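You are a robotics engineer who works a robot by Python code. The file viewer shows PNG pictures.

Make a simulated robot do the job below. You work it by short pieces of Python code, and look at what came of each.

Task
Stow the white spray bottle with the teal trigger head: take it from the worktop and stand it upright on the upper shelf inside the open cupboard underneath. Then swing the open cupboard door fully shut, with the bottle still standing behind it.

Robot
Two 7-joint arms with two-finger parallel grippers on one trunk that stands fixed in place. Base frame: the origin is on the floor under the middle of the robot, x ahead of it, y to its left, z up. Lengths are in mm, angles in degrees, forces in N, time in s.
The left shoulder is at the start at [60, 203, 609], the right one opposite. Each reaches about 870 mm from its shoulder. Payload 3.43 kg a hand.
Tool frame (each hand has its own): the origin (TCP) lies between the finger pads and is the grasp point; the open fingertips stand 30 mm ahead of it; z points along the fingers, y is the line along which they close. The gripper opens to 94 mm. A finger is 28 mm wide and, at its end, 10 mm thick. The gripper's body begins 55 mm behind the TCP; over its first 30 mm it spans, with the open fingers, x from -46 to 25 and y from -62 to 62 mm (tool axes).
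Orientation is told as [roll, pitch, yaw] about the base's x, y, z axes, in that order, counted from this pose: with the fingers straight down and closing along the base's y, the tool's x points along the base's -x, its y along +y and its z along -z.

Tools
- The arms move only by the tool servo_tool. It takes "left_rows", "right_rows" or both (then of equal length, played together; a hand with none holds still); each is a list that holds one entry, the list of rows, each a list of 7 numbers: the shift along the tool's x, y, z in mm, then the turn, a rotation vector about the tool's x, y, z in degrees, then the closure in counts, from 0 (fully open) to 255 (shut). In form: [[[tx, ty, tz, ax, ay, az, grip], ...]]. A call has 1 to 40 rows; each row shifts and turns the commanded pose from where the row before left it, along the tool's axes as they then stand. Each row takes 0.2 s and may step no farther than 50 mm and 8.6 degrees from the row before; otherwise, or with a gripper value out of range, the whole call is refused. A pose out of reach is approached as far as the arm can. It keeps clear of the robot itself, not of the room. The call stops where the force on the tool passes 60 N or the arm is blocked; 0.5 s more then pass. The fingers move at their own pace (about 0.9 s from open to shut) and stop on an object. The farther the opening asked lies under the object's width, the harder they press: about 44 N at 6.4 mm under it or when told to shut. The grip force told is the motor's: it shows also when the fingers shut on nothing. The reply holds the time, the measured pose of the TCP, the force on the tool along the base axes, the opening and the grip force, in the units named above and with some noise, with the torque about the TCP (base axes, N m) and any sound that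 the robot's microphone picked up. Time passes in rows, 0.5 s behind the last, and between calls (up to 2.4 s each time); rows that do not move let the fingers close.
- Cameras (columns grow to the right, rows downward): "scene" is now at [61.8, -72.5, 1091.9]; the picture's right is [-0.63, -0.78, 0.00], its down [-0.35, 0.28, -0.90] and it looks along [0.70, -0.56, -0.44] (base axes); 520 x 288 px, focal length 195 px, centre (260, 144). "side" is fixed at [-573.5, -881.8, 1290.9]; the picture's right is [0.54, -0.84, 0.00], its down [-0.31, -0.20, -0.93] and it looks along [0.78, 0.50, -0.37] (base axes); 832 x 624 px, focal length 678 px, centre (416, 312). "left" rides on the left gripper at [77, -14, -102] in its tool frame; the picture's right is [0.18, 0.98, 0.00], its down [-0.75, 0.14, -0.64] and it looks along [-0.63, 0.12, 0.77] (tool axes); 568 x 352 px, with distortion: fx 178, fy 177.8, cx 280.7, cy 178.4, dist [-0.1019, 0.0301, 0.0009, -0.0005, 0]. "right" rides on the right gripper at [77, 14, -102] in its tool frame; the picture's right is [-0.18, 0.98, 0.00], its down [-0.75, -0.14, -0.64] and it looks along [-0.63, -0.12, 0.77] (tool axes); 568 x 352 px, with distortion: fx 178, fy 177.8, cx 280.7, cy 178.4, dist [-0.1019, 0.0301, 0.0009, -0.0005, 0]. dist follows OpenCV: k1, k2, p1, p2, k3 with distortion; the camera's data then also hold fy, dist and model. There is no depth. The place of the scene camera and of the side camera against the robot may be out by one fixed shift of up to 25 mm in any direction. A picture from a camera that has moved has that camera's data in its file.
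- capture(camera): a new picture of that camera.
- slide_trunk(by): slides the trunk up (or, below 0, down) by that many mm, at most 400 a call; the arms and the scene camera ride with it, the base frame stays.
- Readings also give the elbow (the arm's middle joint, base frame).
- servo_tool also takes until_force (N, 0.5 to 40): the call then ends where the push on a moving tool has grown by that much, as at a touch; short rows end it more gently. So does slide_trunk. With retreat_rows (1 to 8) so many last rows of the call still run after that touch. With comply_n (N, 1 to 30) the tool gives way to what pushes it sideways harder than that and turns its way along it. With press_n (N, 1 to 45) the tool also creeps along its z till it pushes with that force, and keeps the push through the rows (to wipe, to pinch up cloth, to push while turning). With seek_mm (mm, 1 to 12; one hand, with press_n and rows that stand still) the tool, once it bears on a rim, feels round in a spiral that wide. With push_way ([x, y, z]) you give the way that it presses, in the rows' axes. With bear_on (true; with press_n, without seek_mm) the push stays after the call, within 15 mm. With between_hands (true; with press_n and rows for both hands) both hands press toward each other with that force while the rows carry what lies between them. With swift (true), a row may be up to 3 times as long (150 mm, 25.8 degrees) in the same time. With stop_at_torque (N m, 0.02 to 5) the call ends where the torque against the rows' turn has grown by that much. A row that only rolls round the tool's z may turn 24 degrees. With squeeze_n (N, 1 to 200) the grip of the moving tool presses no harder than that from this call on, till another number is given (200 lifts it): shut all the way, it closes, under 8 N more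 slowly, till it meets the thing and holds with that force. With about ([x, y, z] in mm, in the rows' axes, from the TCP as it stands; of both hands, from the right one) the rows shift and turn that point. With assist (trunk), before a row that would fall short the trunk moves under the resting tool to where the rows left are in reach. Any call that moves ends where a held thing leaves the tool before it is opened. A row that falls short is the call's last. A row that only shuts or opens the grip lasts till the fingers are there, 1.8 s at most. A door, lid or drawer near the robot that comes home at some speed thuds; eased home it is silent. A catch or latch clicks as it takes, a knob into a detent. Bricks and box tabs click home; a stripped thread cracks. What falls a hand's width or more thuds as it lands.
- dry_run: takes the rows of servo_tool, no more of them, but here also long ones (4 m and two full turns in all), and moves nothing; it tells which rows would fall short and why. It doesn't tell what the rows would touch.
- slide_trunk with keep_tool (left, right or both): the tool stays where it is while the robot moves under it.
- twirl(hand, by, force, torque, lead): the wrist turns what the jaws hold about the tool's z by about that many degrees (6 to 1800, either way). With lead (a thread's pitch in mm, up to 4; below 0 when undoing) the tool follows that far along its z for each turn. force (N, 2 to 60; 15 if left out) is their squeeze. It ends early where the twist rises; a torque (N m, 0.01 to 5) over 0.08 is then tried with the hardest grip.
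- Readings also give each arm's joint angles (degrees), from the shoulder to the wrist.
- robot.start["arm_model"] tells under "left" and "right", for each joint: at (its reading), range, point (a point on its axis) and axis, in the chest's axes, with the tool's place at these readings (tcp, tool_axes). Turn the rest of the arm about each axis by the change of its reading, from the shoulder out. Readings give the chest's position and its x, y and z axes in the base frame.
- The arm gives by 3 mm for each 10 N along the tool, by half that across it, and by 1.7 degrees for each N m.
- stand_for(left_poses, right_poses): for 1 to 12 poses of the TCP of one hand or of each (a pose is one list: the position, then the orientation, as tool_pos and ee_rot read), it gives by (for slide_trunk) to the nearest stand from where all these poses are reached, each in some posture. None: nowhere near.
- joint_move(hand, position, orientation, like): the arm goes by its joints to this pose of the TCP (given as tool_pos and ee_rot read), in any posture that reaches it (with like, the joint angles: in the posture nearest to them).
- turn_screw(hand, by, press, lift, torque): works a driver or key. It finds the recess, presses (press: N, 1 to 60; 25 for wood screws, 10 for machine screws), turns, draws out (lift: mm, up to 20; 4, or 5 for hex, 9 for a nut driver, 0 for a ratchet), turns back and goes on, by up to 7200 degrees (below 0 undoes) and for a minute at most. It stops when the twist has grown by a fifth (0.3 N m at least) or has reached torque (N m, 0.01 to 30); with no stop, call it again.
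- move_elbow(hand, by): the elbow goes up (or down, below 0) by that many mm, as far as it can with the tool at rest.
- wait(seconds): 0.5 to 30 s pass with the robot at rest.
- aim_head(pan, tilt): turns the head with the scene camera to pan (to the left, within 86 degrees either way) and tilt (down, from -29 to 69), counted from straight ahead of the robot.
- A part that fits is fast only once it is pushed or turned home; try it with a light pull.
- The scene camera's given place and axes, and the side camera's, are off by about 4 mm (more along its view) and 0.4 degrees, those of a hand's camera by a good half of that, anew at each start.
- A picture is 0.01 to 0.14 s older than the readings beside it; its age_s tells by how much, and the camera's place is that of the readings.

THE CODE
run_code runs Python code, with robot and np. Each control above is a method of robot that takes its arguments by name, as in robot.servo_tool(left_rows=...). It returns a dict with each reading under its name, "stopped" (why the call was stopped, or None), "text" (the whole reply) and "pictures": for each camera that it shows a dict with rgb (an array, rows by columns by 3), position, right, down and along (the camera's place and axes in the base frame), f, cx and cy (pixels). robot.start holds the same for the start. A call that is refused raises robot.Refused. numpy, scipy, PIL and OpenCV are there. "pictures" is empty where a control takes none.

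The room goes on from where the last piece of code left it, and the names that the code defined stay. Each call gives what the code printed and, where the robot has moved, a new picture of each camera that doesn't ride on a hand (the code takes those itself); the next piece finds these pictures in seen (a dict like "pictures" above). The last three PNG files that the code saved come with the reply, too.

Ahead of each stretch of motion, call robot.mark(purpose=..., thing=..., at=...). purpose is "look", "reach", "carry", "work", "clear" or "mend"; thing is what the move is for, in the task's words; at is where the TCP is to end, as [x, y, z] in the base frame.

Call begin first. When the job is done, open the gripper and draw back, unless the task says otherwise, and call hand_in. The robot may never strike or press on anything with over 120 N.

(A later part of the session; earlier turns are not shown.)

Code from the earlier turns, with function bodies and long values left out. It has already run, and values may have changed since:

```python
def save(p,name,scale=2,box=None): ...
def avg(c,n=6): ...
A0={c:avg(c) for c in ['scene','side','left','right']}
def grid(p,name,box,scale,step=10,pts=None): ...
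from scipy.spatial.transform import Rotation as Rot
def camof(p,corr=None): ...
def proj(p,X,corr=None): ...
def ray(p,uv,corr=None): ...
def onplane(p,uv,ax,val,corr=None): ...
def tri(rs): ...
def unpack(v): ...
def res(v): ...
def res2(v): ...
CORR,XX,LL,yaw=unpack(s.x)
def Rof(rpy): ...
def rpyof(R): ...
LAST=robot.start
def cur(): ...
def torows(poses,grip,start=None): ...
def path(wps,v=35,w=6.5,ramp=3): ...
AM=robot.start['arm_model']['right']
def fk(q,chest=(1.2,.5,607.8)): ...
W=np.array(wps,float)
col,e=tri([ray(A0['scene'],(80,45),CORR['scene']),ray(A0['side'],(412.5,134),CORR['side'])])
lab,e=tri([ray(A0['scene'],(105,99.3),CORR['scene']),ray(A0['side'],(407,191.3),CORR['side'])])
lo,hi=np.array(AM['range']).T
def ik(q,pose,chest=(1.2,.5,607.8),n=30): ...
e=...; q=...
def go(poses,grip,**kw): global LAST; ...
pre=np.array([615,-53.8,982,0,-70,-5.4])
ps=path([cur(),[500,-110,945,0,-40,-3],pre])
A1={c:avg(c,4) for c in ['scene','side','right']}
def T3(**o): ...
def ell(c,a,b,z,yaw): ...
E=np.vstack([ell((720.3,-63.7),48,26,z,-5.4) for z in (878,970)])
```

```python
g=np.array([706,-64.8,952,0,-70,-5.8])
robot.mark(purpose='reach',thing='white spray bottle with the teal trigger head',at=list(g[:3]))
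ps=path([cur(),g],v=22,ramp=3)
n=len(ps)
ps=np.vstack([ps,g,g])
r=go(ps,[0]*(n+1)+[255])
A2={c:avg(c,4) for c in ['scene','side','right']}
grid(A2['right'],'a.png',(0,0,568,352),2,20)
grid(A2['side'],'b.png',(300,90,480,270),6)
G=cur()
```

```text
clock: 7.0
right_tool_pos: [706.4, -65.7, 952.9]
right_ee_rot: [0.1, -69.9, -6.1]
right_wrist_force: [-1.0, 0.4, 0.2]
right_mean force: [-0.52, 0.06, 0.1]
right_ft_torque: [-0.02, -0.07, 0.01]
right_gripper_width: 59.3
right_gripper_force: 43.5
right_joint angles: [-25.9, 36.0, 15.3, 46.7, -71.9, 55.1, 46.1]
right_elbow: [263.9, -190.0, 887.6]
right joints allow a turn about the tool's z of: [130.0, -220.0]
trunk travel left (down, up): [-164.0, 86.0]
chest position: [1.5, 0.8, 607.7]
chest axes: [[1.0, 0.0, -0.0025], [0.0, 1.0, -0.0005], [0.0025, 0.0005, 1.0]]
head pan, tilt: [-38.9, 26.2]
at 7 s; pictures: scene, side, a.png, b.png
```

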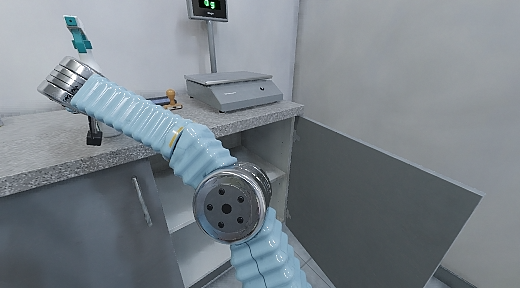

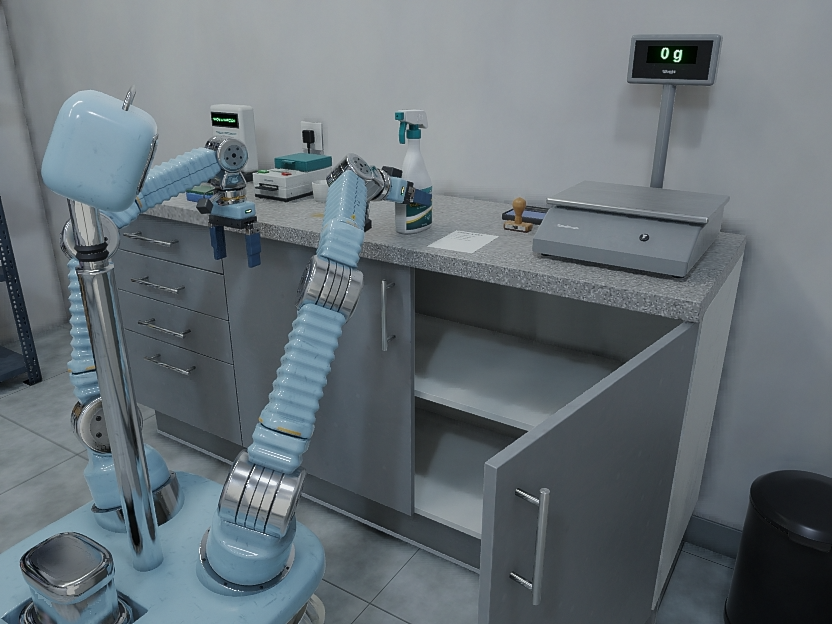

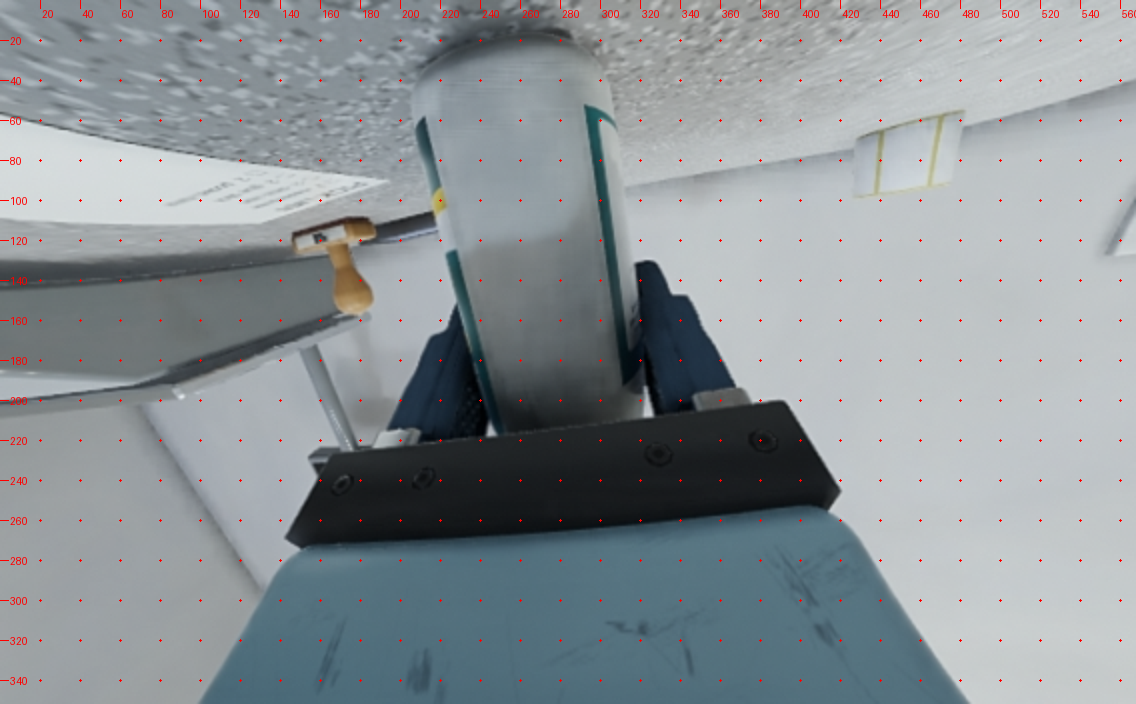

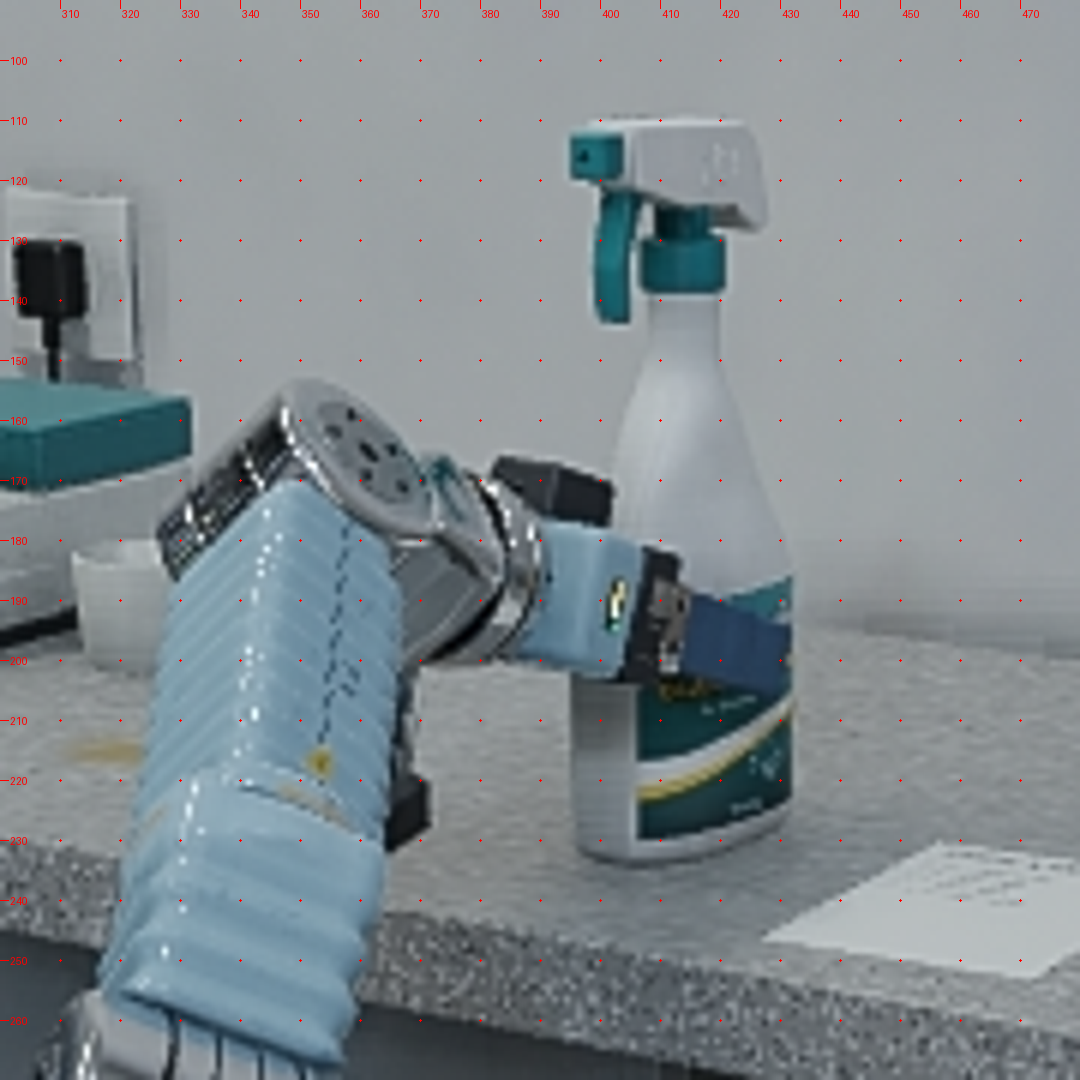

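```python
def sim(ps,q=None,every=2,chest=None,verbose=True):
    q=np.array(LAST['right_joint angles'] if q is None else q,float); out=[]
    chest=LAST['chest position'] if chest is None else chest
    prev=None
    for i,p in enumerate(ps):
        if prev is not None:
            for a in (.33,.66): q,e=ik(q,prev+(p-prev)*a,chest)
        q,e=ik(q,p,chest); prev=p; out.append(q)
        if verbose and (i%every==0 or i==len(ps)-1): print(p,q,fk(q,chest)[0][3],round(e,1))
    return np.array(out)
for yw in (-22,-28):
    print(yw)
    W=[cur(),[690,-72,978,0,-70,-7],[590,-185,985,0,-70,yw+8],[497,-310,965,0,-70,yw],[493,-360,800,0,-70,yw],[497,-375,645,0,-70,yw],[540,-385,606,0,-70,yw+2],[765,-440,603,0,-70,yw+6],[770,-441,583,0,-70,yw+6]]
    ps=path(W); sim(ps)
```

```text
-22
[702.8 -66.7 960.1   0.1 -69.9  -6.3] [-26.   36.2  15.4  45.6 -71.6  55.8  45.3] [ 263.1 -186.4  887.7] 0.1
[668.2 -88.7 981.2   0.  -70.   -8.4] [-26.5  29.4  14.8  52.5 -72.1  58.2  47.8] [ 233.9 -207.3  907.2] 0.0
[ 623.4 -141.7  984.4    0.   -70.   -11.5] [-23.7  17.5  13.6  67.3 -72.2  57.3  52.6] [ 181.9 -251.4  928.1] 0.2
[ 580.5 -196.5  984.8    0.   -70.   -14.8] [-20.8   7.4  12.2  77.8 -71.2  56.3  54.2] [ 131.3 -283.8  936.6] 0.2
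[ 535.9 -249.6  980.     0.   -70.   -18.6] [-18.5  -2.1  10.2  86.9 -70.4  55.6  55.1] [  79.9 -307.2  937. ] 0.2
[ 497.9 -305.9  966.9    0.   -70.   -21.9] [-16.  -10.6   6.6  94.7 -69.2  52.5  54.2] [  32.1 -323.3  930.8] 0.2
[ 494.2 -338.6  908.2    0.   -70.   -22. ] [-12.5 -15.    1.5 106.6 -73.9  42.   60.3] [   7.4 -328.9  925.5] 0.0
[ 493.2 -353.5  840.2    0.   -70.   -22. ] [ -8.3 -16.3  -1.4 118.2 -87.2  33.5  75.1] [  -0.6 -327.6  924.6] 0.0
[ 493.1 -363.5  771.4    0.   -70.   -22. ] [  -6.   -14.6   -5.7  128.  -110.3   29.4   98.5] [   9.2 -327.4  926.4] 0.0
[ 494.3 -369.   702.1    0.   -70.   -22. ] [  -8.    -9.4  -14.   135.7 -136.9   32.4  124.8] [  39.8 -331.1  928.3] 0.0
[ 501.1 -376.9  633.9    0.   -70.   -21.8] [  -7.2    0.3  -21.1  139.6 -159.6   39.6  147.8] [  96.7 -327.7  928.3] 0.0
[ 559.  -389.6  605.4    0.   -70.   -19.5] [  18.7   11.5    2.6  129.9 -164.    39.7  151.4] [ 159.1 -344.8  907.2] 13.7
[ 626.6 -406.2  604.7    0.   -70.   -18. ] [  27.4   20.3   12.9  115.5 -163.6   34.   144.2] [ 198.8 -367.2  878.4] 0.1
[ 694.1 -423.   604.5    0.   -70.   -16.8] [  24.8   29.    11.    99.3 -160.8   26.5  139.4] [ 242.4 -371.   848.5] 0.0
[ 758.3 -438.5  603.5    0.   -70.   -16. ] [  20.7   38.4    6.7   81.3 -155.8   17.9  134.4] [ 287.3 -362.9  813.1] 0.0
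[ 770. -441.  583.    0.  -70.  -16.] [  21.8   42.     7.8   78.3 -157.5   18.3  135. ] [ 300.1 -366.2  795.1] 0.0
-28
[702.8 -66.7 960.1   0.1 -69.9  -6.3] [-26.   36.2  15.4  45.7 -71.6  55.8  45.3] [ 263.1 -186.5  887.7] 0.1
[668.2 -88.7 981.2   0.  -70.   -9.2] [-27.   29.8  14.4  52.  -72.7  59.   48.4] [ 234.8 -204.9  906.7] 0.0
[ 623.4 -141.7  984.4    0.   -70.   -15.6] [-26.2  19.3  12.1  65.5 -75.1  61.3  55.8] [ 188.2 -241.8  927. ] 0.1
[ 580.5 -196.5  984.8    0.   -70.   -20.9] [-24.6   9.9  10.4  75.8 -75.9  62.8  59.4] [ 142.8 -273.3  936.4] 0.1
[ 535.9 -249.6  980.     0.   -70.   -24.9] [-22.5   0.5   8.7  85.3 -75.7  62.7  61.1] [  93.6 -300.7  938. ] 0.2
[ 497.9 -305.9  966.9    0.   -70.   -28. ] [-19.9  -8.3   5.6  93.7 -75.   59.7  60.8] [  45.7 -321.5  932.4] 0.2
[ 494.2 -338.6  908.2    0.   -70.   -28. ] [-16.6 -12.9   0.7 105.9 -79.5  50.   67.7] [  20.3 -330.1  926.9] 0.0
[ 493.2 -353.5  840.2    0.   -70.   -28. ] [-13.3 -14.3  -2.7 117.7 -90.6  42.7  81.2] [  12.  -331.4  925.2] 0.0
[ 493.1 -363.5  771.4    0.   -70.   -28. ] [ -10.7  -12.7   -6.7  127.5 -107.8   38.7   99.9] [  21.2 -330.4  926.9] 0.0
[ 494.3 -369.   702.1    0.   -70.   -28. ] [  -9.6   -7.5  -12.2  135.3 -128.5   39.8  121.9] [  51.6 -328.9  929.7] 0.0
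[ 501.1 -376.9  633.9    0.   -70.   -27.8] [  -7.1    1.9  -17.3  139.3 -148.1   44.9  142.9] [ 107.1 -324.   928.4] 0.0
[ 559.  -389.6  605.4    0.   -70.   -25.5] [  -3.5   13.4  -18.3  129.7 -157.6   42.4  151.9] [ 173.4 -318.   913.7] 0.2
[ 626.6 -406.2  604.7    0.   -70.   -24. ] [  -1.3   21.7  -18.   115.4 -159.    35.1  153.1] [ 219.3 -314.1  894. ] 0.1
[ 694.1 -423.   604.5    0.   -70.   -22.8] [   0.8   30.5  -17.9   99.3 -158.5   26.9  153.1] [ 264.  -310.4  865.6] 0.0
[ 758.3 -438.5  603.5    0.   -70.   -22. ] [   2.    40.3  -19.3   81.3 -155.4   17.8  151.7] [ 307.4 -303.9  827.3] 0.0
[ 770. -441.  583.    0.  -70.  -22.] [   4.1   43.7  -17.8   78.2 -156.6   18.3  152.7] [ 320.7 -306.8  809.8] 0.0
at 7 s; pictures: none, as the robot has not moved
```

```python
def carry(yd,yw,yf,ywf):
    return [cur(),[690,-70,978,0,-70,-5.5],[590,(-70+yd)/2+25,985,0,-70,(yw-6)/2],[497,yd+50,965,0,-70,yw],[492,yd+10,800,0,-70,yw],[497,yd,645,0,-70,yw],[540,yd,606,0,-70,yw*.8+ywf*.2],[765,yf,603,0,-70,ywf],[770,yf,583,0,-70,ywf]]
for yd in (-270,-310,-350,-390):
    for yw in (0,5,10,15):
        Q=sim(path(carry(yd,yw,yd,yw/2)),verbose=False)
        print(yd,yw,'travel',np.abs(np.diff(Q,axis=0)).sum(0),'maxstep',np.abs(np.diff(Q,axis=0)).max().round(1),'q4max',Q[:,3].max().round(1),'end',Q[-1])
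```

```text
-270 0 travel [169.5 134.7 183.2 157.1 162.9  96.4 216.6] maxstep 47.2 q4max 144.1 end [-129.   -79.6  -91.    88.9 -145.4   50.1   53.3]
-270 5 travel [120.5 116.7  83.4 155.7 121.1 108.4 134.4] maxstep 16.6 q4max 143.1 end [ 24.6  43.6  27.7  88.3  20.1 -21.2 -57.5]
-270 10 travel [ 31.4 114.5  49.  153.4  60.7 112.   63. ] maxstep 10.6 q4max 141.7 end [ -1.9  41.2 -13.5  87.8 -25.2 -20.4   8.7]
-270 15 travel [142.2 113.8 187.5 150.4 149.  104.1 187.5] maxstep 23.1 q4max 139.9 end [-129.   -75.1  -94.9   87.2   44.6  -39.3 -132.6]
-310 0 travel [130.  117.7  89.8 154.5 123.  109.3 140.7] maxstep 20.1 q4max 141.7 end [ 28.2  43.3  28.6  86.8  19.8 -19.8 -58. ]
-310 5 travel [ 38.6 115.2  43.6 152.2  56.5 111.8  61.9] maxstep 10.2 q4max 140.3 end [  3.9  40.5  -9.7  86.2 -25.9 -19.    7.1]
-310 10 travel [142.2 110.4 182.3 149.4 148.5 100.1 180.6] maxstep 26.0 q4max 138.5 end [-129.   -65.6 -105.2   85.5   46.3  -31.  -122.8]
-310 15 travel [147.7 100.3 173.3 146.  144.1  92.4 174.4] maxstep 26.2 q4max 136.4 end [-129.   -64.2 -107.    84.7   50.3  -26.9 -125.6]
-350 0 travel [ 44.8 115.3  40.4 150.5  57.8 112.4  61.5] maxstep 9.9 q4max 138.3 end [  9.5  40.3  -6.1  84.  -27.4 -17.5   6.5]
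-350 5 travel [143.5 108.3 180.1 147.7 149.6  99.4 176.8] maxstep 28.0 q4max 136.6 end [-129.   -59.5 -113.1   83.2   46.9  -24.7 -115.7]
-350 10 travel [148.   94.8 167.8 144.4 144.   89.4 168.6] maxstep 31.0 q4max 134.4 end [-129.   -58.6 -114.5   82.3   50.9  -20.8 -119.5]
-350 15 travel [152.8  94.2 161.2 140.6 148.4  88.8 174. ] maxstep 24.7 q4max 132.0 end [-128.9  -58.1 -115.6   81.3   56.8  -17.3 -125.4]
-390 0 travel [144.8 108.3 174.6 145.9 151.4 100.7 178.1] maxstep 29.2 q4max 134.1 end [-128.9  -56.1 -118.6   80.3   47.9  -20.1 -112.3]
-390 5 travel [148.4  91.7 168.3 142.7 144.5  89.3 166.4] maxstep 34.1 q4max 132.0 end [-128.9  -55.6 -119.7   79.3   52.6  -16.3 -117. ]
-390 10 travel [153.2  91.4 165.3 139.  149.8  88.5 173.7] maxstep 24.0 q4max 129.6 end [-128.9  -55.2 -120.8   78.2   60.   -12.8 -124.7]
-390 15 travel [158.5  91.6 151.6 134.9 162.2  93.4 189.7] maxstep 14.1 q4max 126.9 end [-128.8  -55.2 -121.2   76.9   73.3  -10.1 -138.8]
at 7 s; pictures: none, as the robot has not moved
```

```python
def carry2(y1,y2,y3,y4):
    return [cur(),[690,-70,978,0,-70,-5.5],[590,-175,985,0,-70,(y1-6)/2],[497,-300,962,0,-70,y1],[492,-335,800,0,-70,y2],[497,-340,645,0,-70,y3],[540,-341,606,0,-70,y3*.8+y4*.2],[765,-350,603,0,-70,y4],[770,-350,583,0,-70,y4]]
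for ys in [(2,2,2,0),(6,3,-1,-3),(8,3,-3,-5),(10,4,-4,-6),(6,1,-4,-6),(4,0,-4,-6),(8,5,-2,-5),(8,0,-7,-8),(3,3,-4,-6)]:
    ps=path(carry2(*ys)); Q=sim(ps,verbose=False)
    print(ys,len(ps),'travel',np.abs(np.diff(Q,axis=0)).sum(0),'maxstep',np.abs(np.diff(Q,axis=0)).max().round(1),'end',Q[-1])
    rows=torows(ps,255)
    print('   ',robot.dry_run(right_rows=[rows])['text'])
    print('   ',robot.dry_run(right_rows=[rows+[[0,0,0,0,0,40,255]]*7])['text'][:400])
```

```text
(2, 2, 2, 0) 31 travel [ 34.9 116.6  58.5 151.   60.6 111.8  72.6] maxstep 10.0 end [  2.2  41.3 -17.5  84.  -35.1 -20.2  20.5]
    every row is in reach
    every row is in reach
(6, 3, -1, -3) 31 travel [ 36.2 116.8  59.7 152.2  68.4 112.6  84.9] maxstep 10.1 end [ -0.1  41.5 -19.4  84.7 -25.1 -19.8  13.5]
    every row is in reach
    every row is in reach
(8, 3, -3, -5) 31 travel [ 38.5 116.4  52.8 152.9  70.8 113.4  83.2] maxstep 10.9 end [  0.6  41.3 -17.2  85.1 -15.7 -19.2   4.1]
    every row is in reach
    every row is in reach
(10, 4, -4, -6) 31 travel [ 39.1 117.   60.7 153.3  79.3 114.1 100.1] maxstep 11.6 end [ -2.5  42.  -21.5  85.2 -15.3 -19.7   6.9]
    every row is in reach
    every row is in reach
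(6, 1, -4, -6) 31 travel [ 58.3 115.2  40.1 153.2  79.4 113.5  72. ] maxstep 10.1 end [  8.3  40.3  -4.8  85.2  -0.7 -18.6 -17.1]
    every row is in reach
    every row is in reach
(4, 0, -4, -6) 31 travel [ 71.6 115.   47.4 153.2  88.9 112.9  85.6] maxstep 10.0 end [ 12.7  40.2   1.8  85.2   5.2 -18.7 -26.5]
    every row is in reach
    every row is in reach
(8, 5, -2, -5) 31 travel [ 50.  118.8  74.9 152.4  80.9 113.5 110.3] maxstep 10.9 end [ -6.5  43.3 -28.5  85.1 -24.2 -21.1  19.3]
    every row is in reach
    every row is in reach
(8, 0, -7, -8) 31 travel [ 77.  115.   53.4 154.3  98.  114.   96.3] maxstep 10.9 end [ 13.4  40.4   4.   85.4  13.6 -20.3 -34.8]
    every row is in reach
    every row is in reach
(3, 3, -4, -6) 31 travel [ 48.6 116.1  49.6 153.2  70.  113.7  64.9] maxstep 10.0 end [  5.5  40.5  -9.1  85.2  -4.6 -18.7 -10.8]
    every row is in reach
    every row is in reach
at 7 s; pictures: scene, side
```

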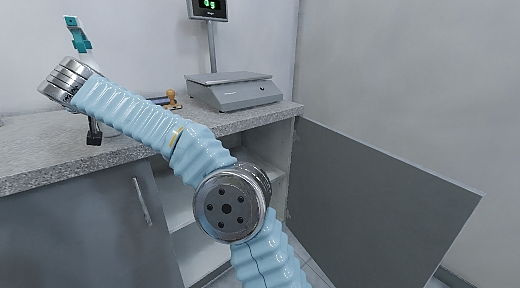

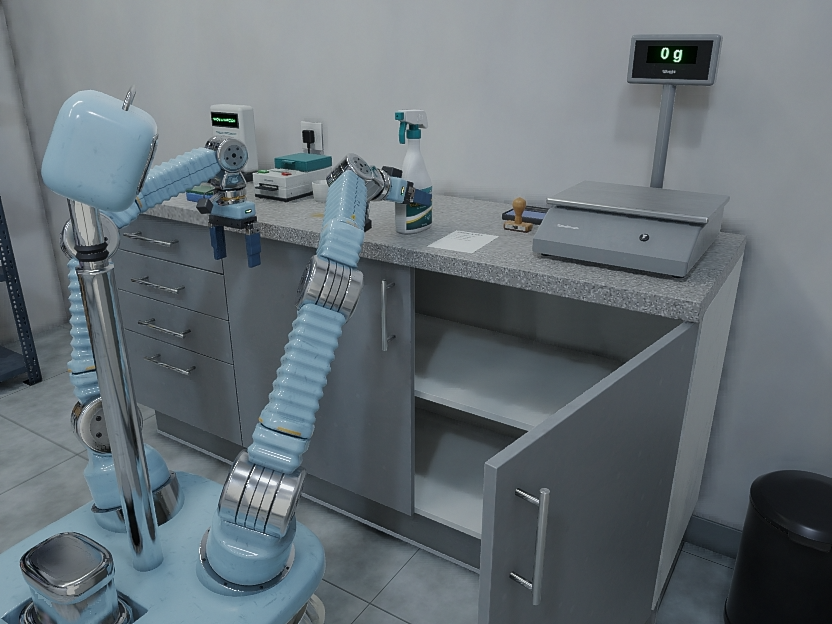

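```python
W=carry2(4,3,-3,-5)
ps=path(W[:3]+[[495,-300,962,0,-70,4]],v=32)
robot.mark(purpose='carry',thing='white spray bottle with the teal trigger head',at=[770,-350,583])
r=go(ps,255)
A3={c:avg(c,3) for c in ['scene','side','right']}
grid(A3['right'],'a.png',(0,0,568,352),2,20)
```

```text
clock: 10.9
right_tool_pos: [494.6, -298.2, 962.0]
right_ee_rot: [0.6, -70.0, 3.6]
right_wrist_force: [-0.5, -0.3, -8.4]
right_ft_torque: [-0.05, 0.15, -0.01]
right_gripper_width: 59.3
right_gripper_force: 44.3
right_joint angles: [-12.0, -16.1, -1.2, 94.8, -24.1, 34.2, 3.7]
right_elbow: [2.3, -332.6, 926.9]
right joints allow a turn about the tool's z of: [230.0, -200.0]
trunk travel left (down, up): [-164.0, 86.0]
chest position: [1.2, 0.2, 607.7]
chest axes: [[1.0, 0.0, -0.002], [0.0, 1.0, 0.0006], [0.002, -0.0006, 1.0]]
head pan, tilt: [-38.9, 26.2]
at 11 s; pictures: scene, side, a.png
```

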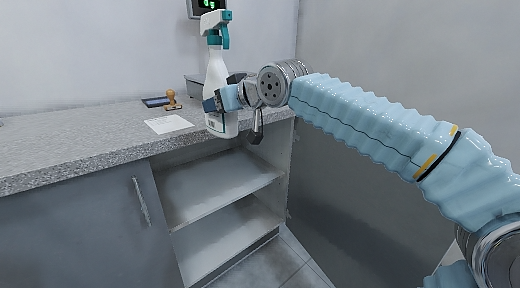

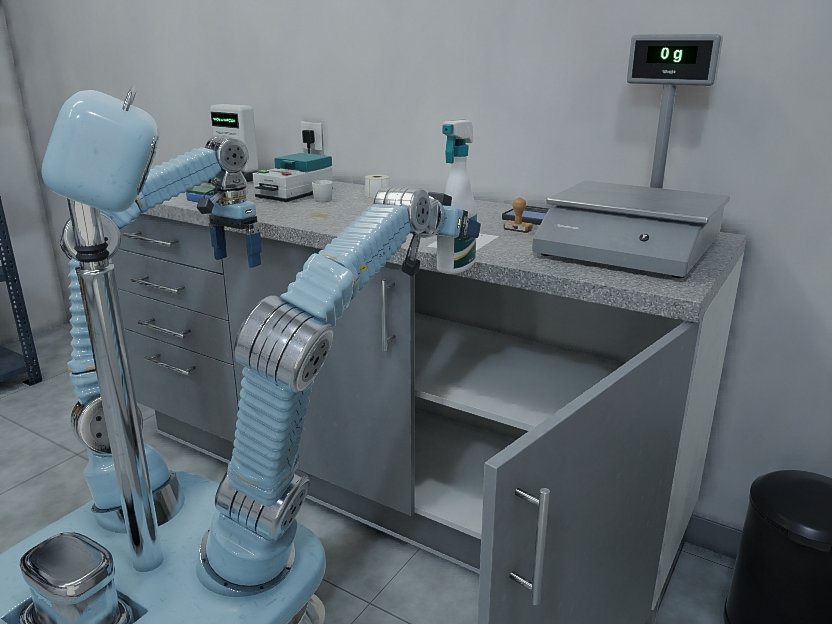

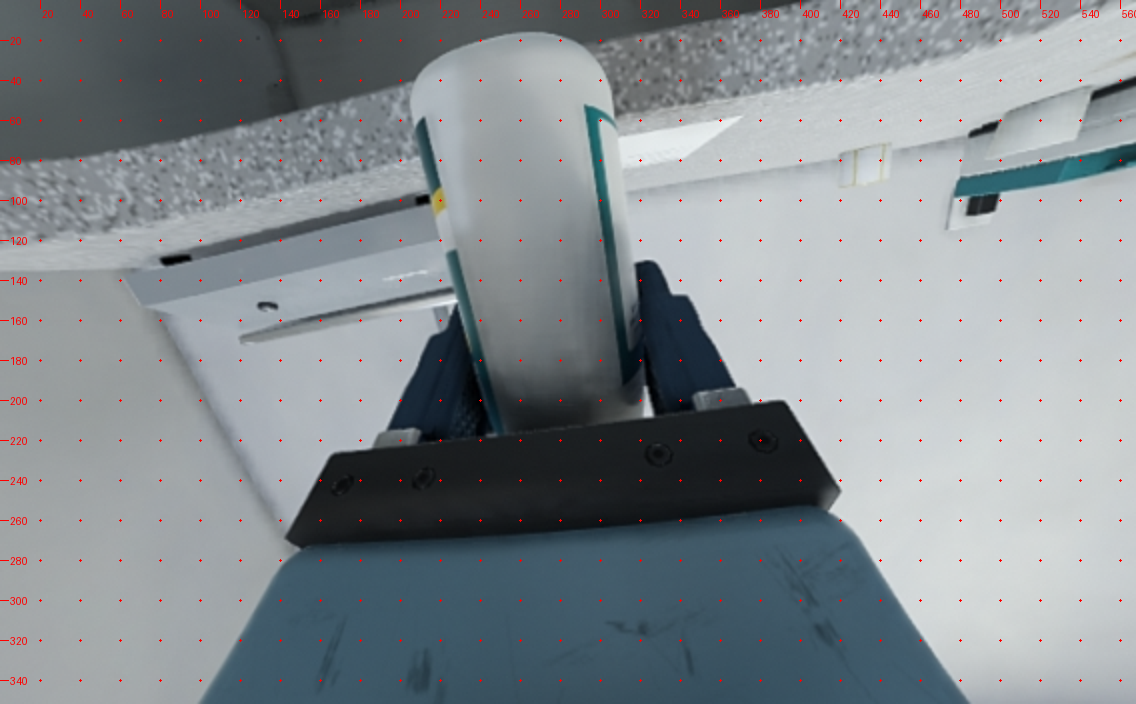

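```python
for uv in [(400,44),(100,103),(330,54),(180,88)]: print(onplane(A3['right'],uv,2,871,CORR['right']))
for uv in [(100,67),(380,10),(180,48)]: print(onplane(A3['right'],uv,0,588,CORR['right']))
for ys in [(3,-3),(3,0),(4,2),(2,-1),(5,0),(5,3)]:
    W=[cur(),[492,-335,800,0,-70,ys[0]],[497,-340,645,0,-70,ys[1]],[535,-341,608,0,-70,ys[1]]]
    ps=path(W); Q=sim(ps,verbose=False)
    print(ys,len(ps),'travel',np.abs(np.diff(Q,axis=0)).sum(0),'end',Q[-1],robot.dry_run(right_rows=[torows(ps,255)])['text'])
```

```text
[ 579.6 -154.6  871. ]
[ 561.8 -478.2  871. ]
[ 574.4 -231.4  871. ]
[ 582.2 -397.   871. ]
[ 588.  -483.7  829.1]
[ 588.  -170.5  834.6]
[ 588.  -386.7  830.5]
(3, -3) 14 travel [19.2 30.  24.4 47.6 10.6 68.1 14.9] end [  6.5   6.8 -13.1 135.6 -16.6 -35.6  -8.9] every row is in reach
(3, 0) 14 travel [ 8.7 30.5 23.8 46.8  5.9 68.1 13.6] end [ -4.    7.3 -26.  134.8 -26.2 -35.6  -1.1] every row is in reach
(4, 2) 14 travel [ 9.7 32.2 40.1 46.1 15.2 69.5 24.8] end [-17.9   8.7 -42.2 134.2 -33.8 -37.    6.2] every row is in reach
(2, -1) 14 travel [17.5 29.8 16.5 47.1  6.5 67.7  9.5] end [  5.6   6.8 -15.3 135.1 -22.2 -35.2  -5.1] every row is in reach
(5, 0) 14 travel [12.1 32.  35.4 46.8 13.8 69.  26.3] end [-14.9   8.2 -37.7 134.8 -27.9 -36.4   1.7] every row is in reach
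(5, 3) 14 travel [21.5 34.6 52.9 45.8 23.6 71.4 37.1] end [-28.   10.8 -54.1 133.9 -38.3 -38.8  11.6] every row is in reach
at 11 s; pictures: scene, side
```

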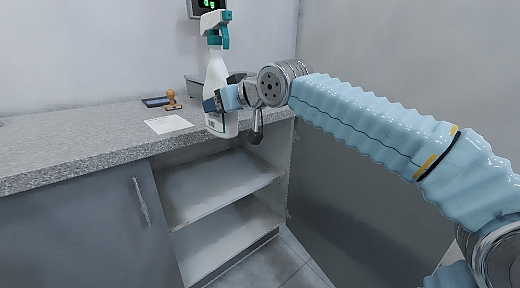

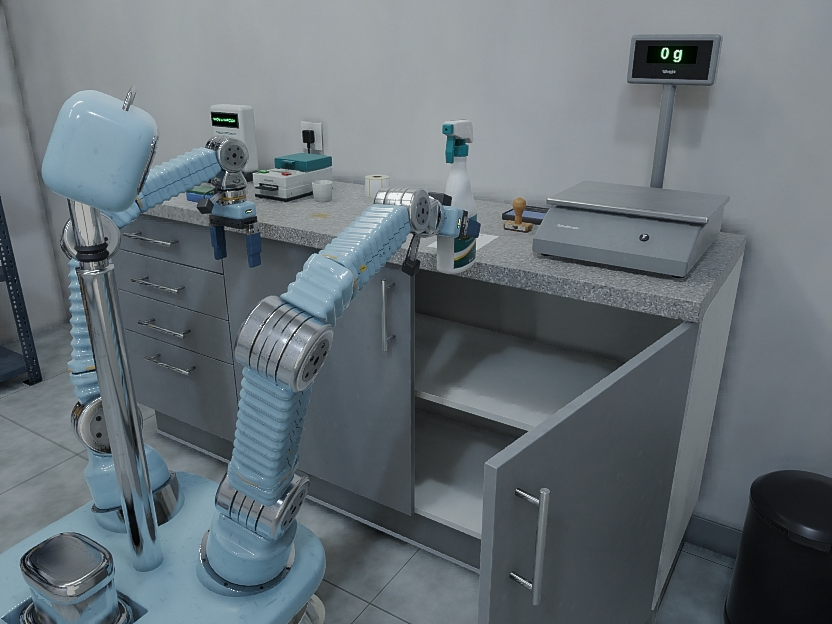

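```python
W=[cur(),[487,-312,920,0,-70,3.3],[486,-335,800,0,-70,2.5],[494,-340,645,0,-70,-1],[530,-341,608,0,-70,-1]]
ps=path(W,v=32)
print(robot.dry_run(right_rows=[torows(ps,255)])['text'])
robot.mark(purpose='carry',thing='white spray bottle with the teal trigger head',at=[770,-350,583])
r=go(ps,255)
A4={c:avg(c,4) for c in ['scene','side','right']}
grid(A4['right'],'a.png',(0,0,568,352),2.5,20)
grid(A4['side'],'b.png',(380,230,580,450),5,10)
grid(A4['scene'],'c.png',(140,90,320,288),5,10)
```

```text
every row is in reach
clock: 14.3
right_tool_pos: [529.1, -342.6, 608.6]
right_ee_rot: [0.1, -69.7, -0.9]
right_wrist_force: [-0.6, -0.3, -7.9]
right_ft_torque: [-0.02, 0.07, -0.04]
right_gripper_width: 59.3
right_gripper_force: 44.1
right_joint angles: [1.9, 5.4, -19.5, 136.0, -23.9, -34.8, -3.8]
right_elbow: [124.5, -330.7, 923.7]
right joints allow a turn about the tool's z of: [180.0, -170.0]
trunk travel left (down, up): [-164.0, 86.0]
chest position: [1.4, 0.1, 607.7]
chest axes: [[1.0, 0.0, -0.0024], [0.0, 1.0, 0.0007], [0.0024, -0.0007, 1.0]]
head pan, tilt: [-38.9, 26.2]
at 14 s; pictures: scene, side, a.png, b.png, c.png
```

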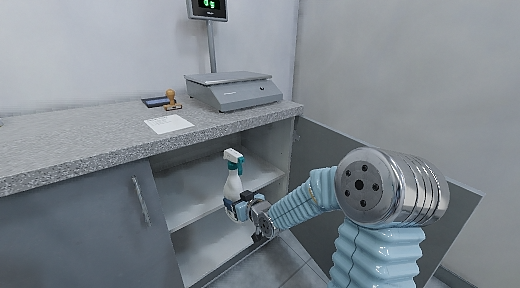

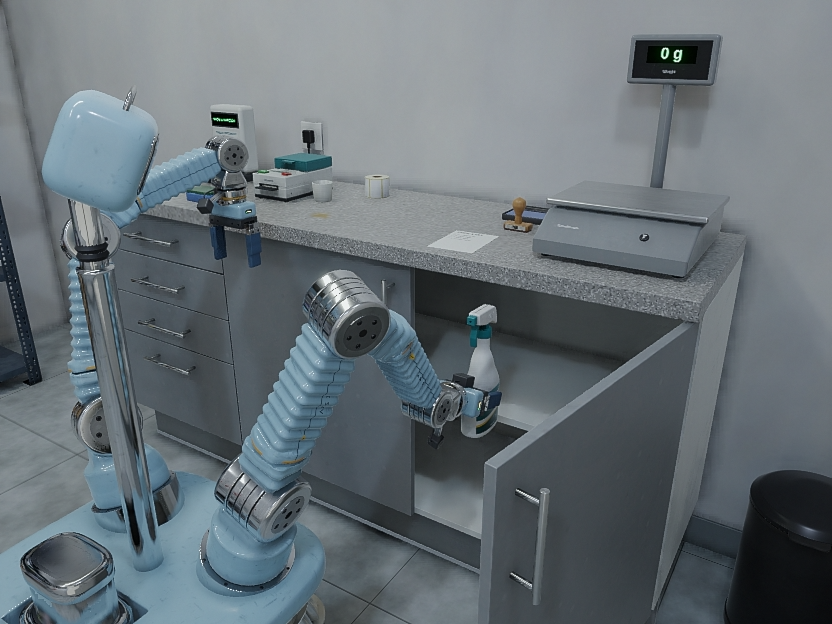

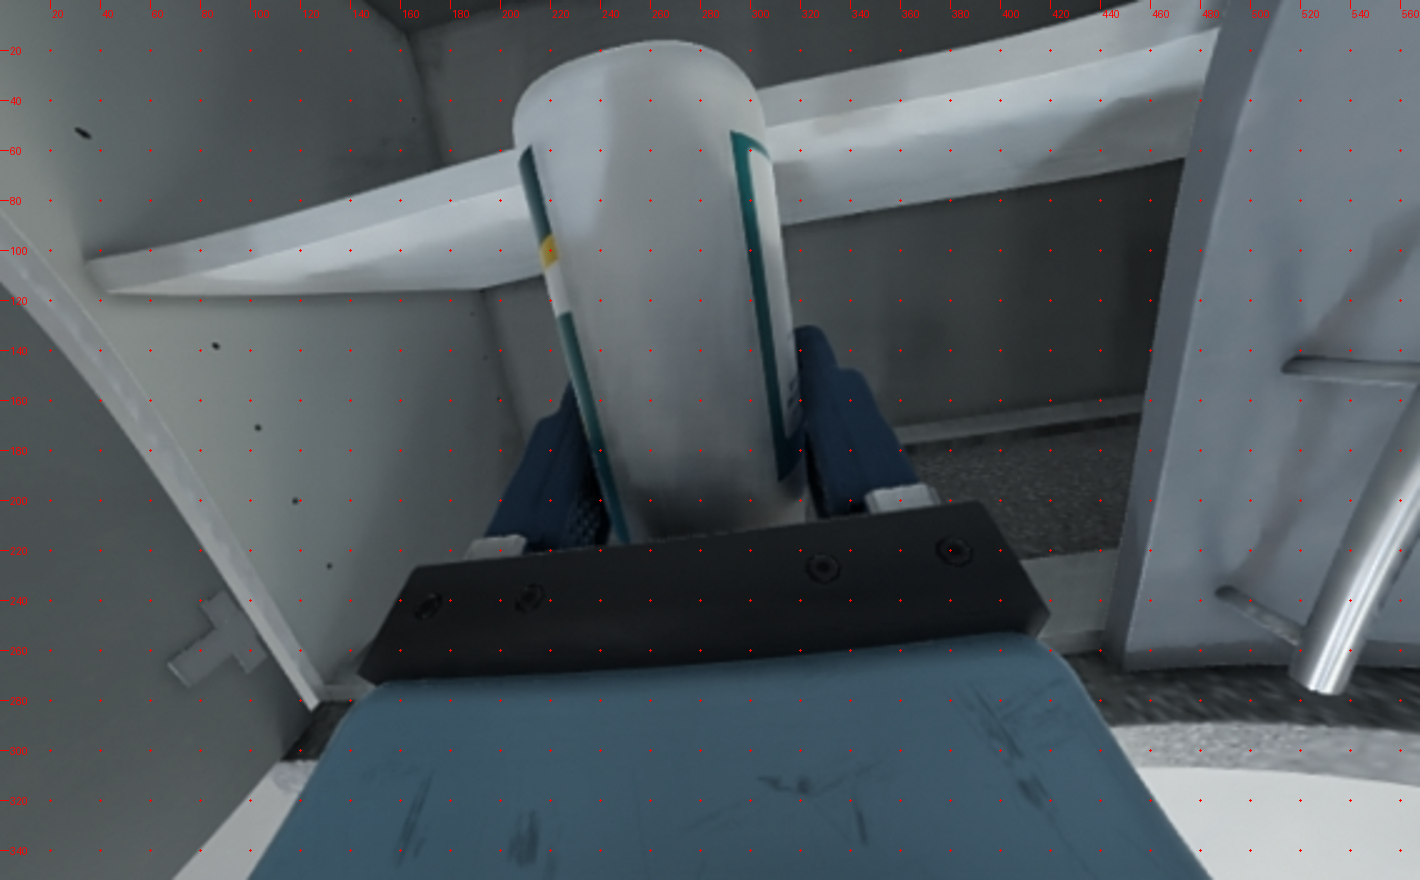

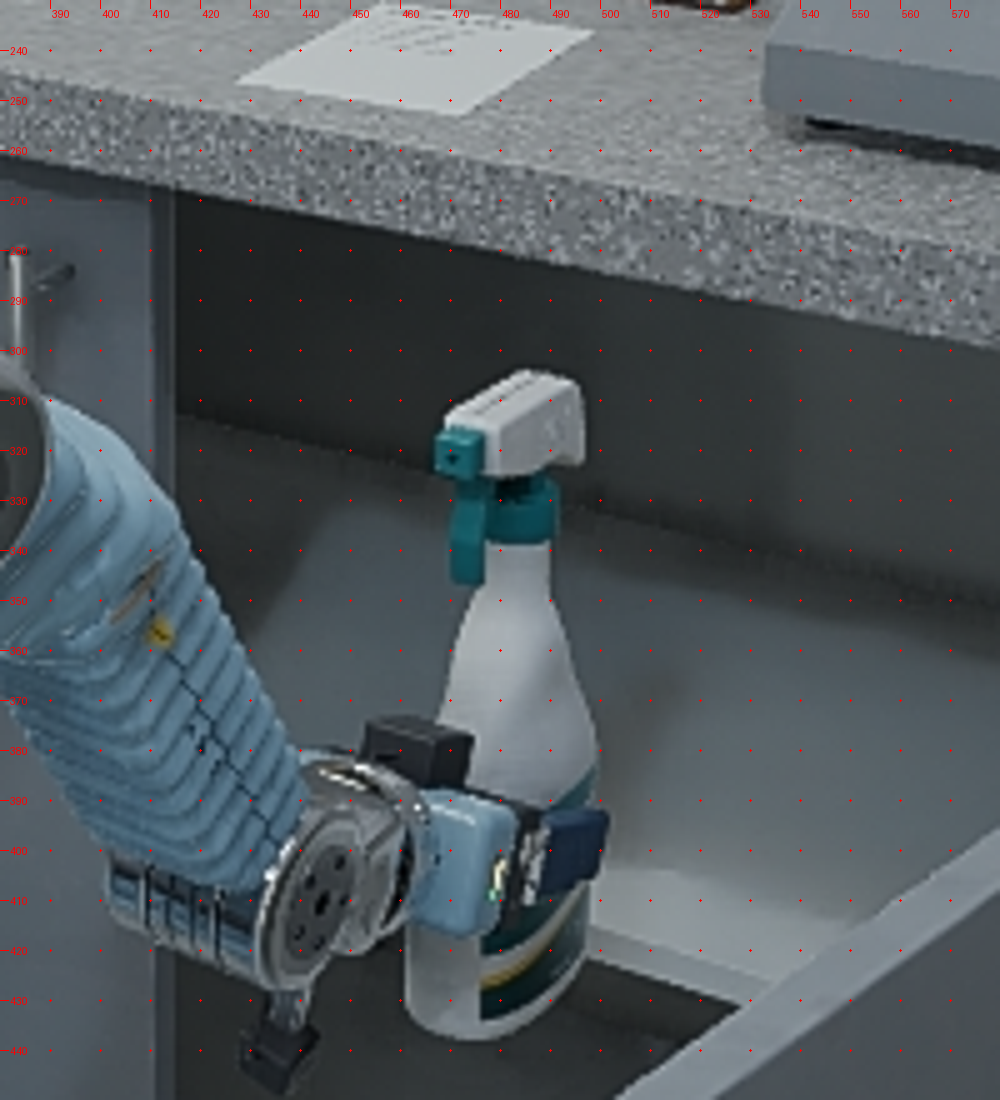

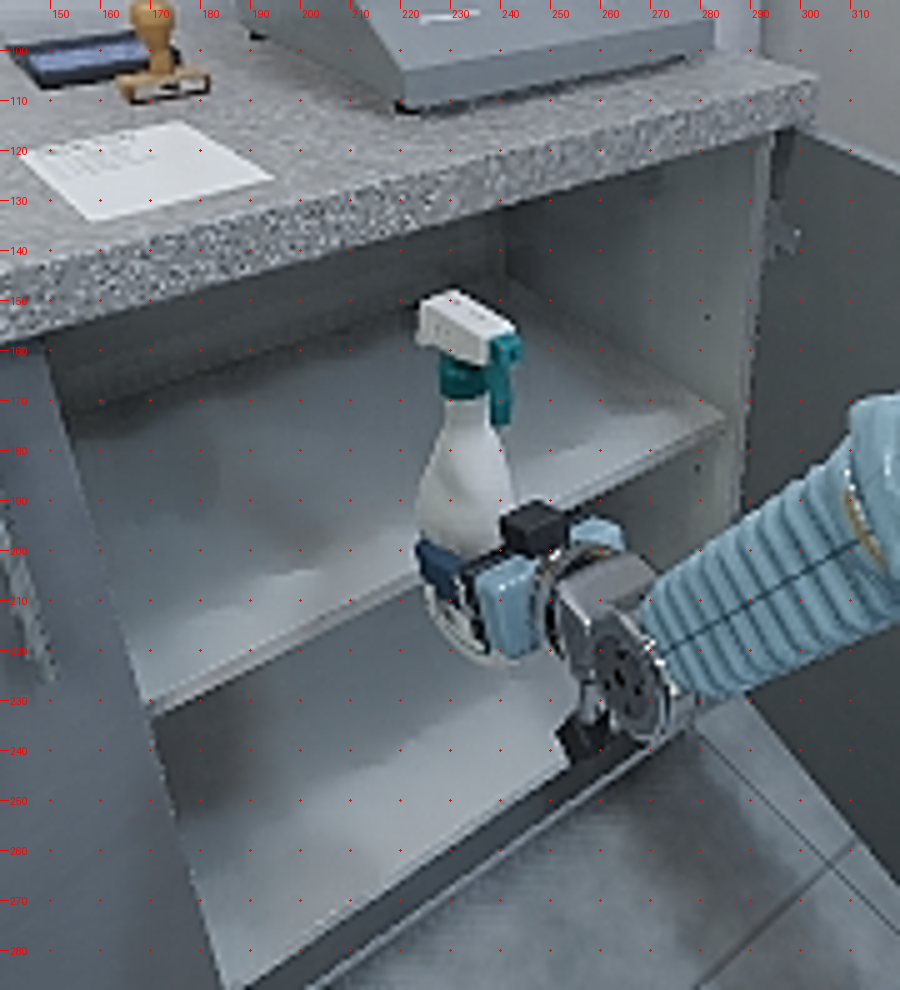

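```python
for uv in [(400,33),(200,75),(340,45),(100,105)]: print('shelf',onplane(A4['right'],uv,0,648,CORR['right']))
for uv in [(400,75),(193,115)]: print('shelf back',onplane(A4['right'],uv,0,1068,CORR['right']))
for uv in [(430,252),(135,274),(430,258.5),(135,280)]: print('rail',onplane(A4['right'],uv,0,636,CORR['right']))
print('shr',T3(right4=(42,117),scene4=(285,173),right0=(155.5,180.5)))
print('noz',T3(side4=(470.3,321.5),scene4=(241.8,160)))
print('top',T3(side4=(488,304.7),scene4=(228.5,149.3)))
print('post1',T3(right4=(489,237),side0=(394,283.7),left0=(99,205)))
print('post2',T3(right4=(517,146),side0=(394.5,336.2),left0=(142.5,162)))
print('closed door corner',onplane(A4['right'],(449,262),0,618,CORR['right']))
print('wt corner bottom',T3(right4=(109,304),scene4=(303,114),side0=(698.5,322.5)))
print('door hinge top',onplane(A4['scene'],(300,116.5),2,830,CORR['scene']),onplane(A4['scene'],(319,125),2,830,CORR['scene']),onplane(A4['right'],(70,350),2,830,CORR['right']),onplane(A4['right'],(105,308),2,830,CORR['right']),onplane(A4['right'],(124,286),2,830,CORR['right']))
```

```text
shelf [ 648.  -195.6  500.1]
shelf [ 648.  -439.6  498.4]
shelf [ 648.  -263.6  500.7]
shelf [ 648.  -605.5  500.3]
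shelf back [1068.    34.   498.9]
shelf back [1068.  -704.9  499.3]
rail [ 636.  -142.   810.3]
rail [ 636.  -698.4  813.1]
rail [ 636.  -140.1  824.4]
rail [ 636. -708.  830.]
shr (array([ 648.3, -704.4,  500. ]), [3.0, 2.3, 2.5])
noz (array([ 489.6, -341.6,  787.4]), [2.0, 2.0])
top (array([ 563.7, -340.2,  794.6]), [0.2, 0.2])
post1 (array([617.8, -79.7, 772.4]), [1.1, 0.3, 1.2])
post2 (array([617.8, -79.5, 643.7]), [0.5, 0.2, 0.6])
closed door corner [ 618.  -125.4  815.5]
wt corner bottom (array([ 589.4, -722.2,  833.6]), [1.4, 2.2, 1.6])
door hinge top [ 577.1 -689.4  830. ] [ 468.1 -669.8  830. ] [ 527.  -698.9  830. ] [ 579.3 -714.2  830. ] [ 622.2 -721.7  830. ]
at 14 s; pictures: none, as the robot has not moved
```

```python
W=[cur(),[570,-343,604,0,-69.9,-1],[735,-348,603,0,-69.9,-2.7],[765,-349,596,0,-69.9,-3],[770,-349,587,0,-69.9,-3]]
ps=path(W,v=26)
print(robot.dry_run(right_rows=[torows(ps,255)])['text'])
robot.mark(purpose='carry',thing='white spray bottle with the teal trigger head',at=[770,-349,582])
r=go(ps,255)
if r['stopped'] is None and r['right_wrist_force'][2]<-5:
    c=cur(); ps=np.array([c+[0,0,-1.2*(i+1),0,0,0] for i in range(10)])
    r=go(ps,255,until_force=5)
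A5={c:avg(c,3) for c in ['scene','side','right']}
grid(A5['right'],'a.png',(0,0,568,352),2,20)
grid(A5['side'],'b.png',(380,230,580,450),4,10)
```

```text
every row is in reach
clock: 18.1
right_tool_pos: [769.2, -350.5, 588.5]
right_ee_rot: [0.2, -70.3, -3.3]
right_wrist_force: [-0.4, 0.3, -7.7]
right_ft_torque: [0.04, 0.13, 0.01]
right_gripper_width: 59.3
right_gripper_force: 44.1
right_joint angles: [3.6, 39.6, -12.8, 85.4, -18.9, -18.5, 3.7]
right_elbow: [304.1, -308.7, 828.0]
right joints allow a turn about the tool's z of: [350.0, -300.0]
trunk travel left (down, up): [-164.0, 86.0]
chest position: [1.1, -0.1, 607.7]
chest axes: [[1.0, 0.0, -0.0034], [0.0, 1.0, 0.0007], [0.0034, -0.0007, 1.0]]
head pan, tilt: [-38.9, 26.2]
clock: 20.2
right_tool_pos: [771.4, -350.8, 582.4]
right_ee_rot: [-0.2, -70.2, -2.9]
right_wrist_force: [0.5, -1.6, -3.2]
right_ft_torque: [-0.1, 0.22, 0.05]
right_gripper_width: 59.3
right_gripper_force: 44.6
right_joint angles: [4.0, 40.3, -12.7, 85.0, -19.0, -18.8, 3.7]
right_elbow: [309.3, -308.4, 824.3]
right joints allow a turn about the tool's z of: [350.0, -300.0]
trunk travel left (down, up): [-164.0, 86.0]
chest position: [0.9, -0.0, 607.7]
chest axes: [[1.0, 0.0, -0.003], [0.0, 1.0, 0.0006], [0.003, -0.0006, 1.0]]
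head pan, tilt: [-38.9, 26.2]
stopped in row 8 (right hand): the force on the tool changed by as much as was asked; the commanded pose now lies on the row's line, as far along as the tool got
at 20 s; pictures: scene, side, a.png, b.png
```

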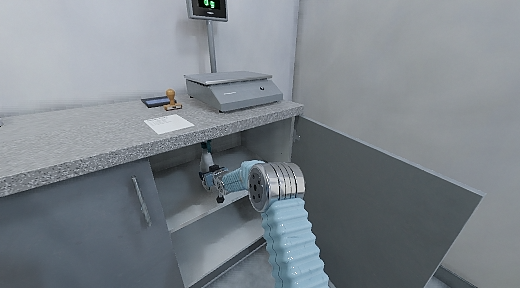

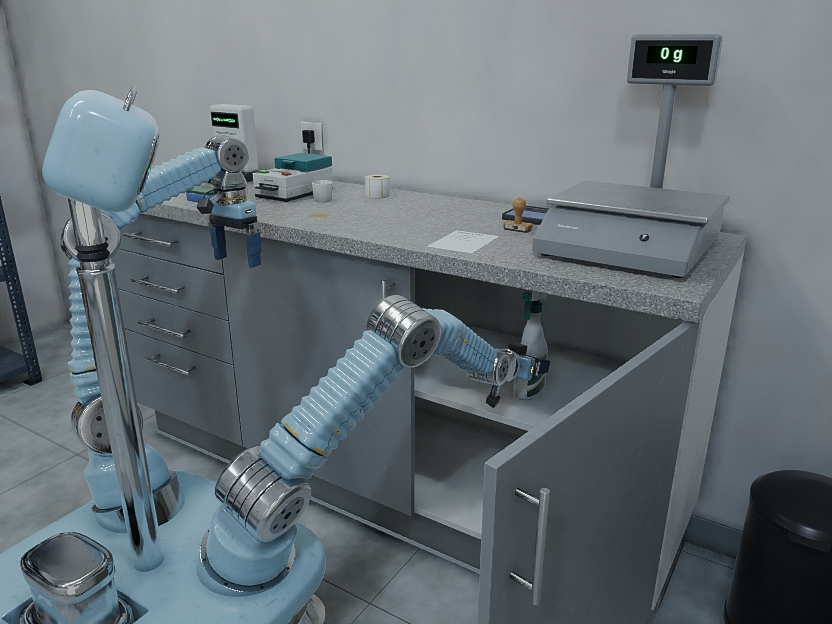

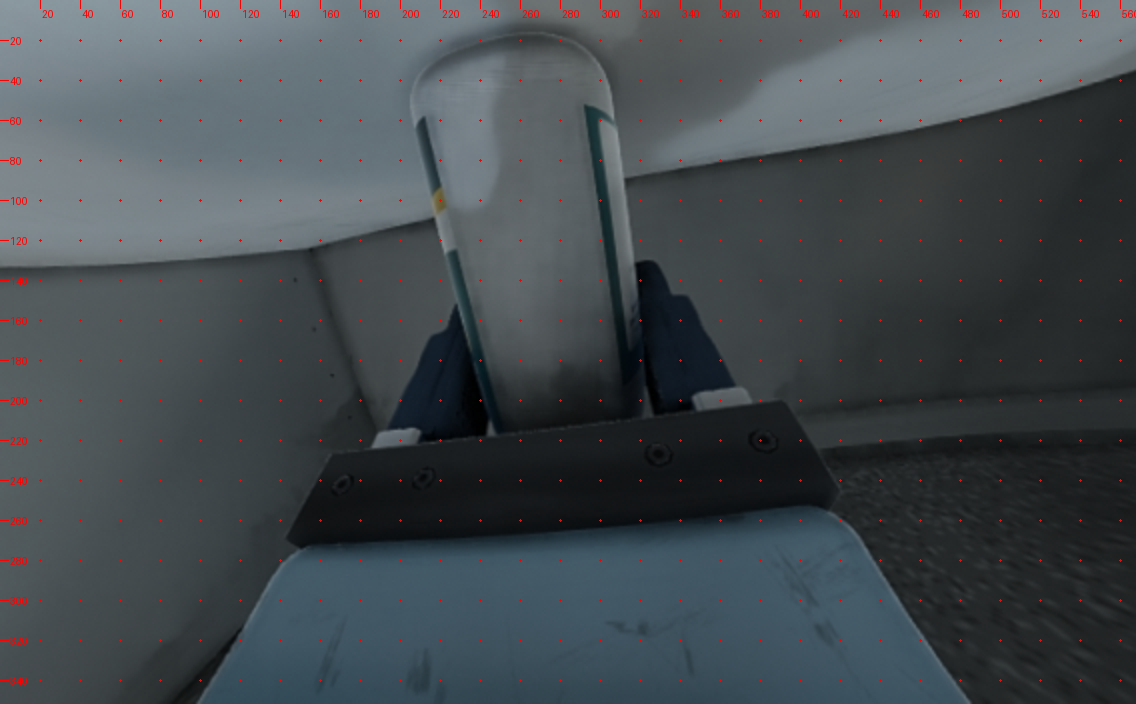

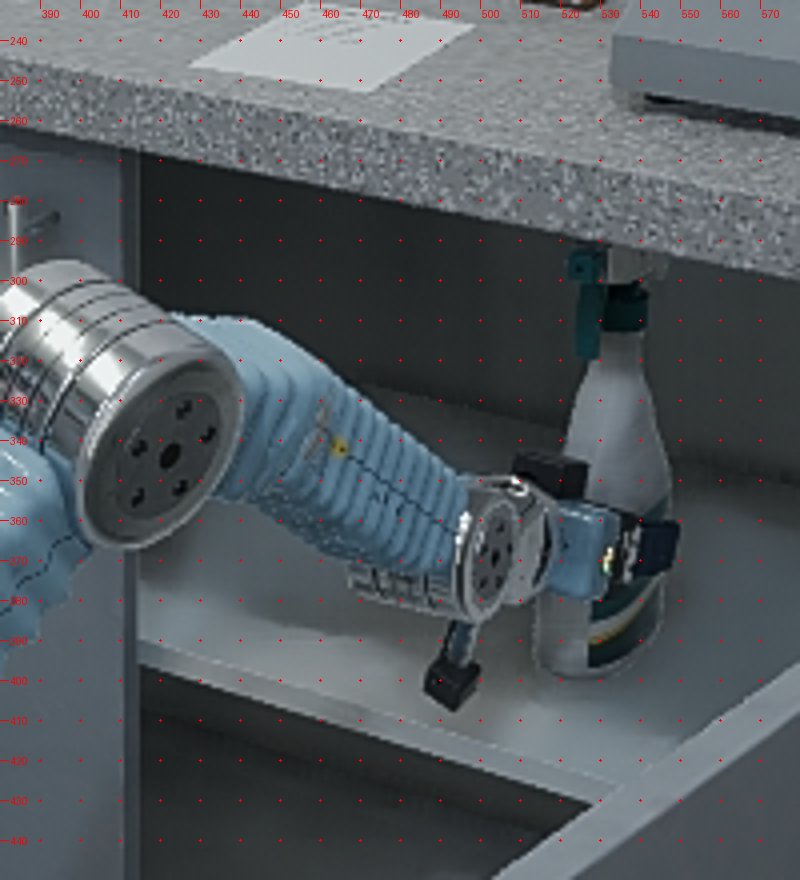

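```python
c=cur()
back=path([c,[680,-346,590,0,-70,-3],[560,-345,625,0,-68,-3]],v=32)
ps=np.vstack([c,back])
robot.mark(purpose='clear',thing='white spray bottle with the teal trigger head',at=[560,-345,625])
r=go(ps,0)
A6={c:avg(c,3) for c in ['scene','side','right']}
grid(A6['right'],'a.png',(0,0,568,352),2,20)
grid(A6['side'],'b.png',(380,230,580,450),4,10)
grid(A6['side'],'c.png',(150,440,400,624),4,20)
```

```text
clock: 24.2
right_tool_pos: [561.4, -343.0, 623.6]
right_ee_rot: [-0.2, -67.9, -2.6]
right_wrist_force: [0.6, 0.2, 0.8]
right_ft_torque: [0.0, 0.0, 0.03]
right_gripper_width: 94.0
right_gripper_force: 0.1
right_joint angles: [-1.8, 7.2, -19.3, 129.4, -15.7, -27.6, -7.5]
right_elbow: [136.7, -329.3, 923.2]
right joints allow a turn about the tool's z of: [190.0, -290.0]
trunk travel left (down, up): [-164.0, 86.0]
chest position: [0.9, -0.3, 607.8]
chest axes: [[1.0, 0.0, -0.0019], [0.0, 1.0, 0.0004], [0.0019, -0.0004, 1.0]]
head pan, tilt: [-38.9, 26.2]
at 24 s; pictures: scene, side, a.png, b.png, c.png
```

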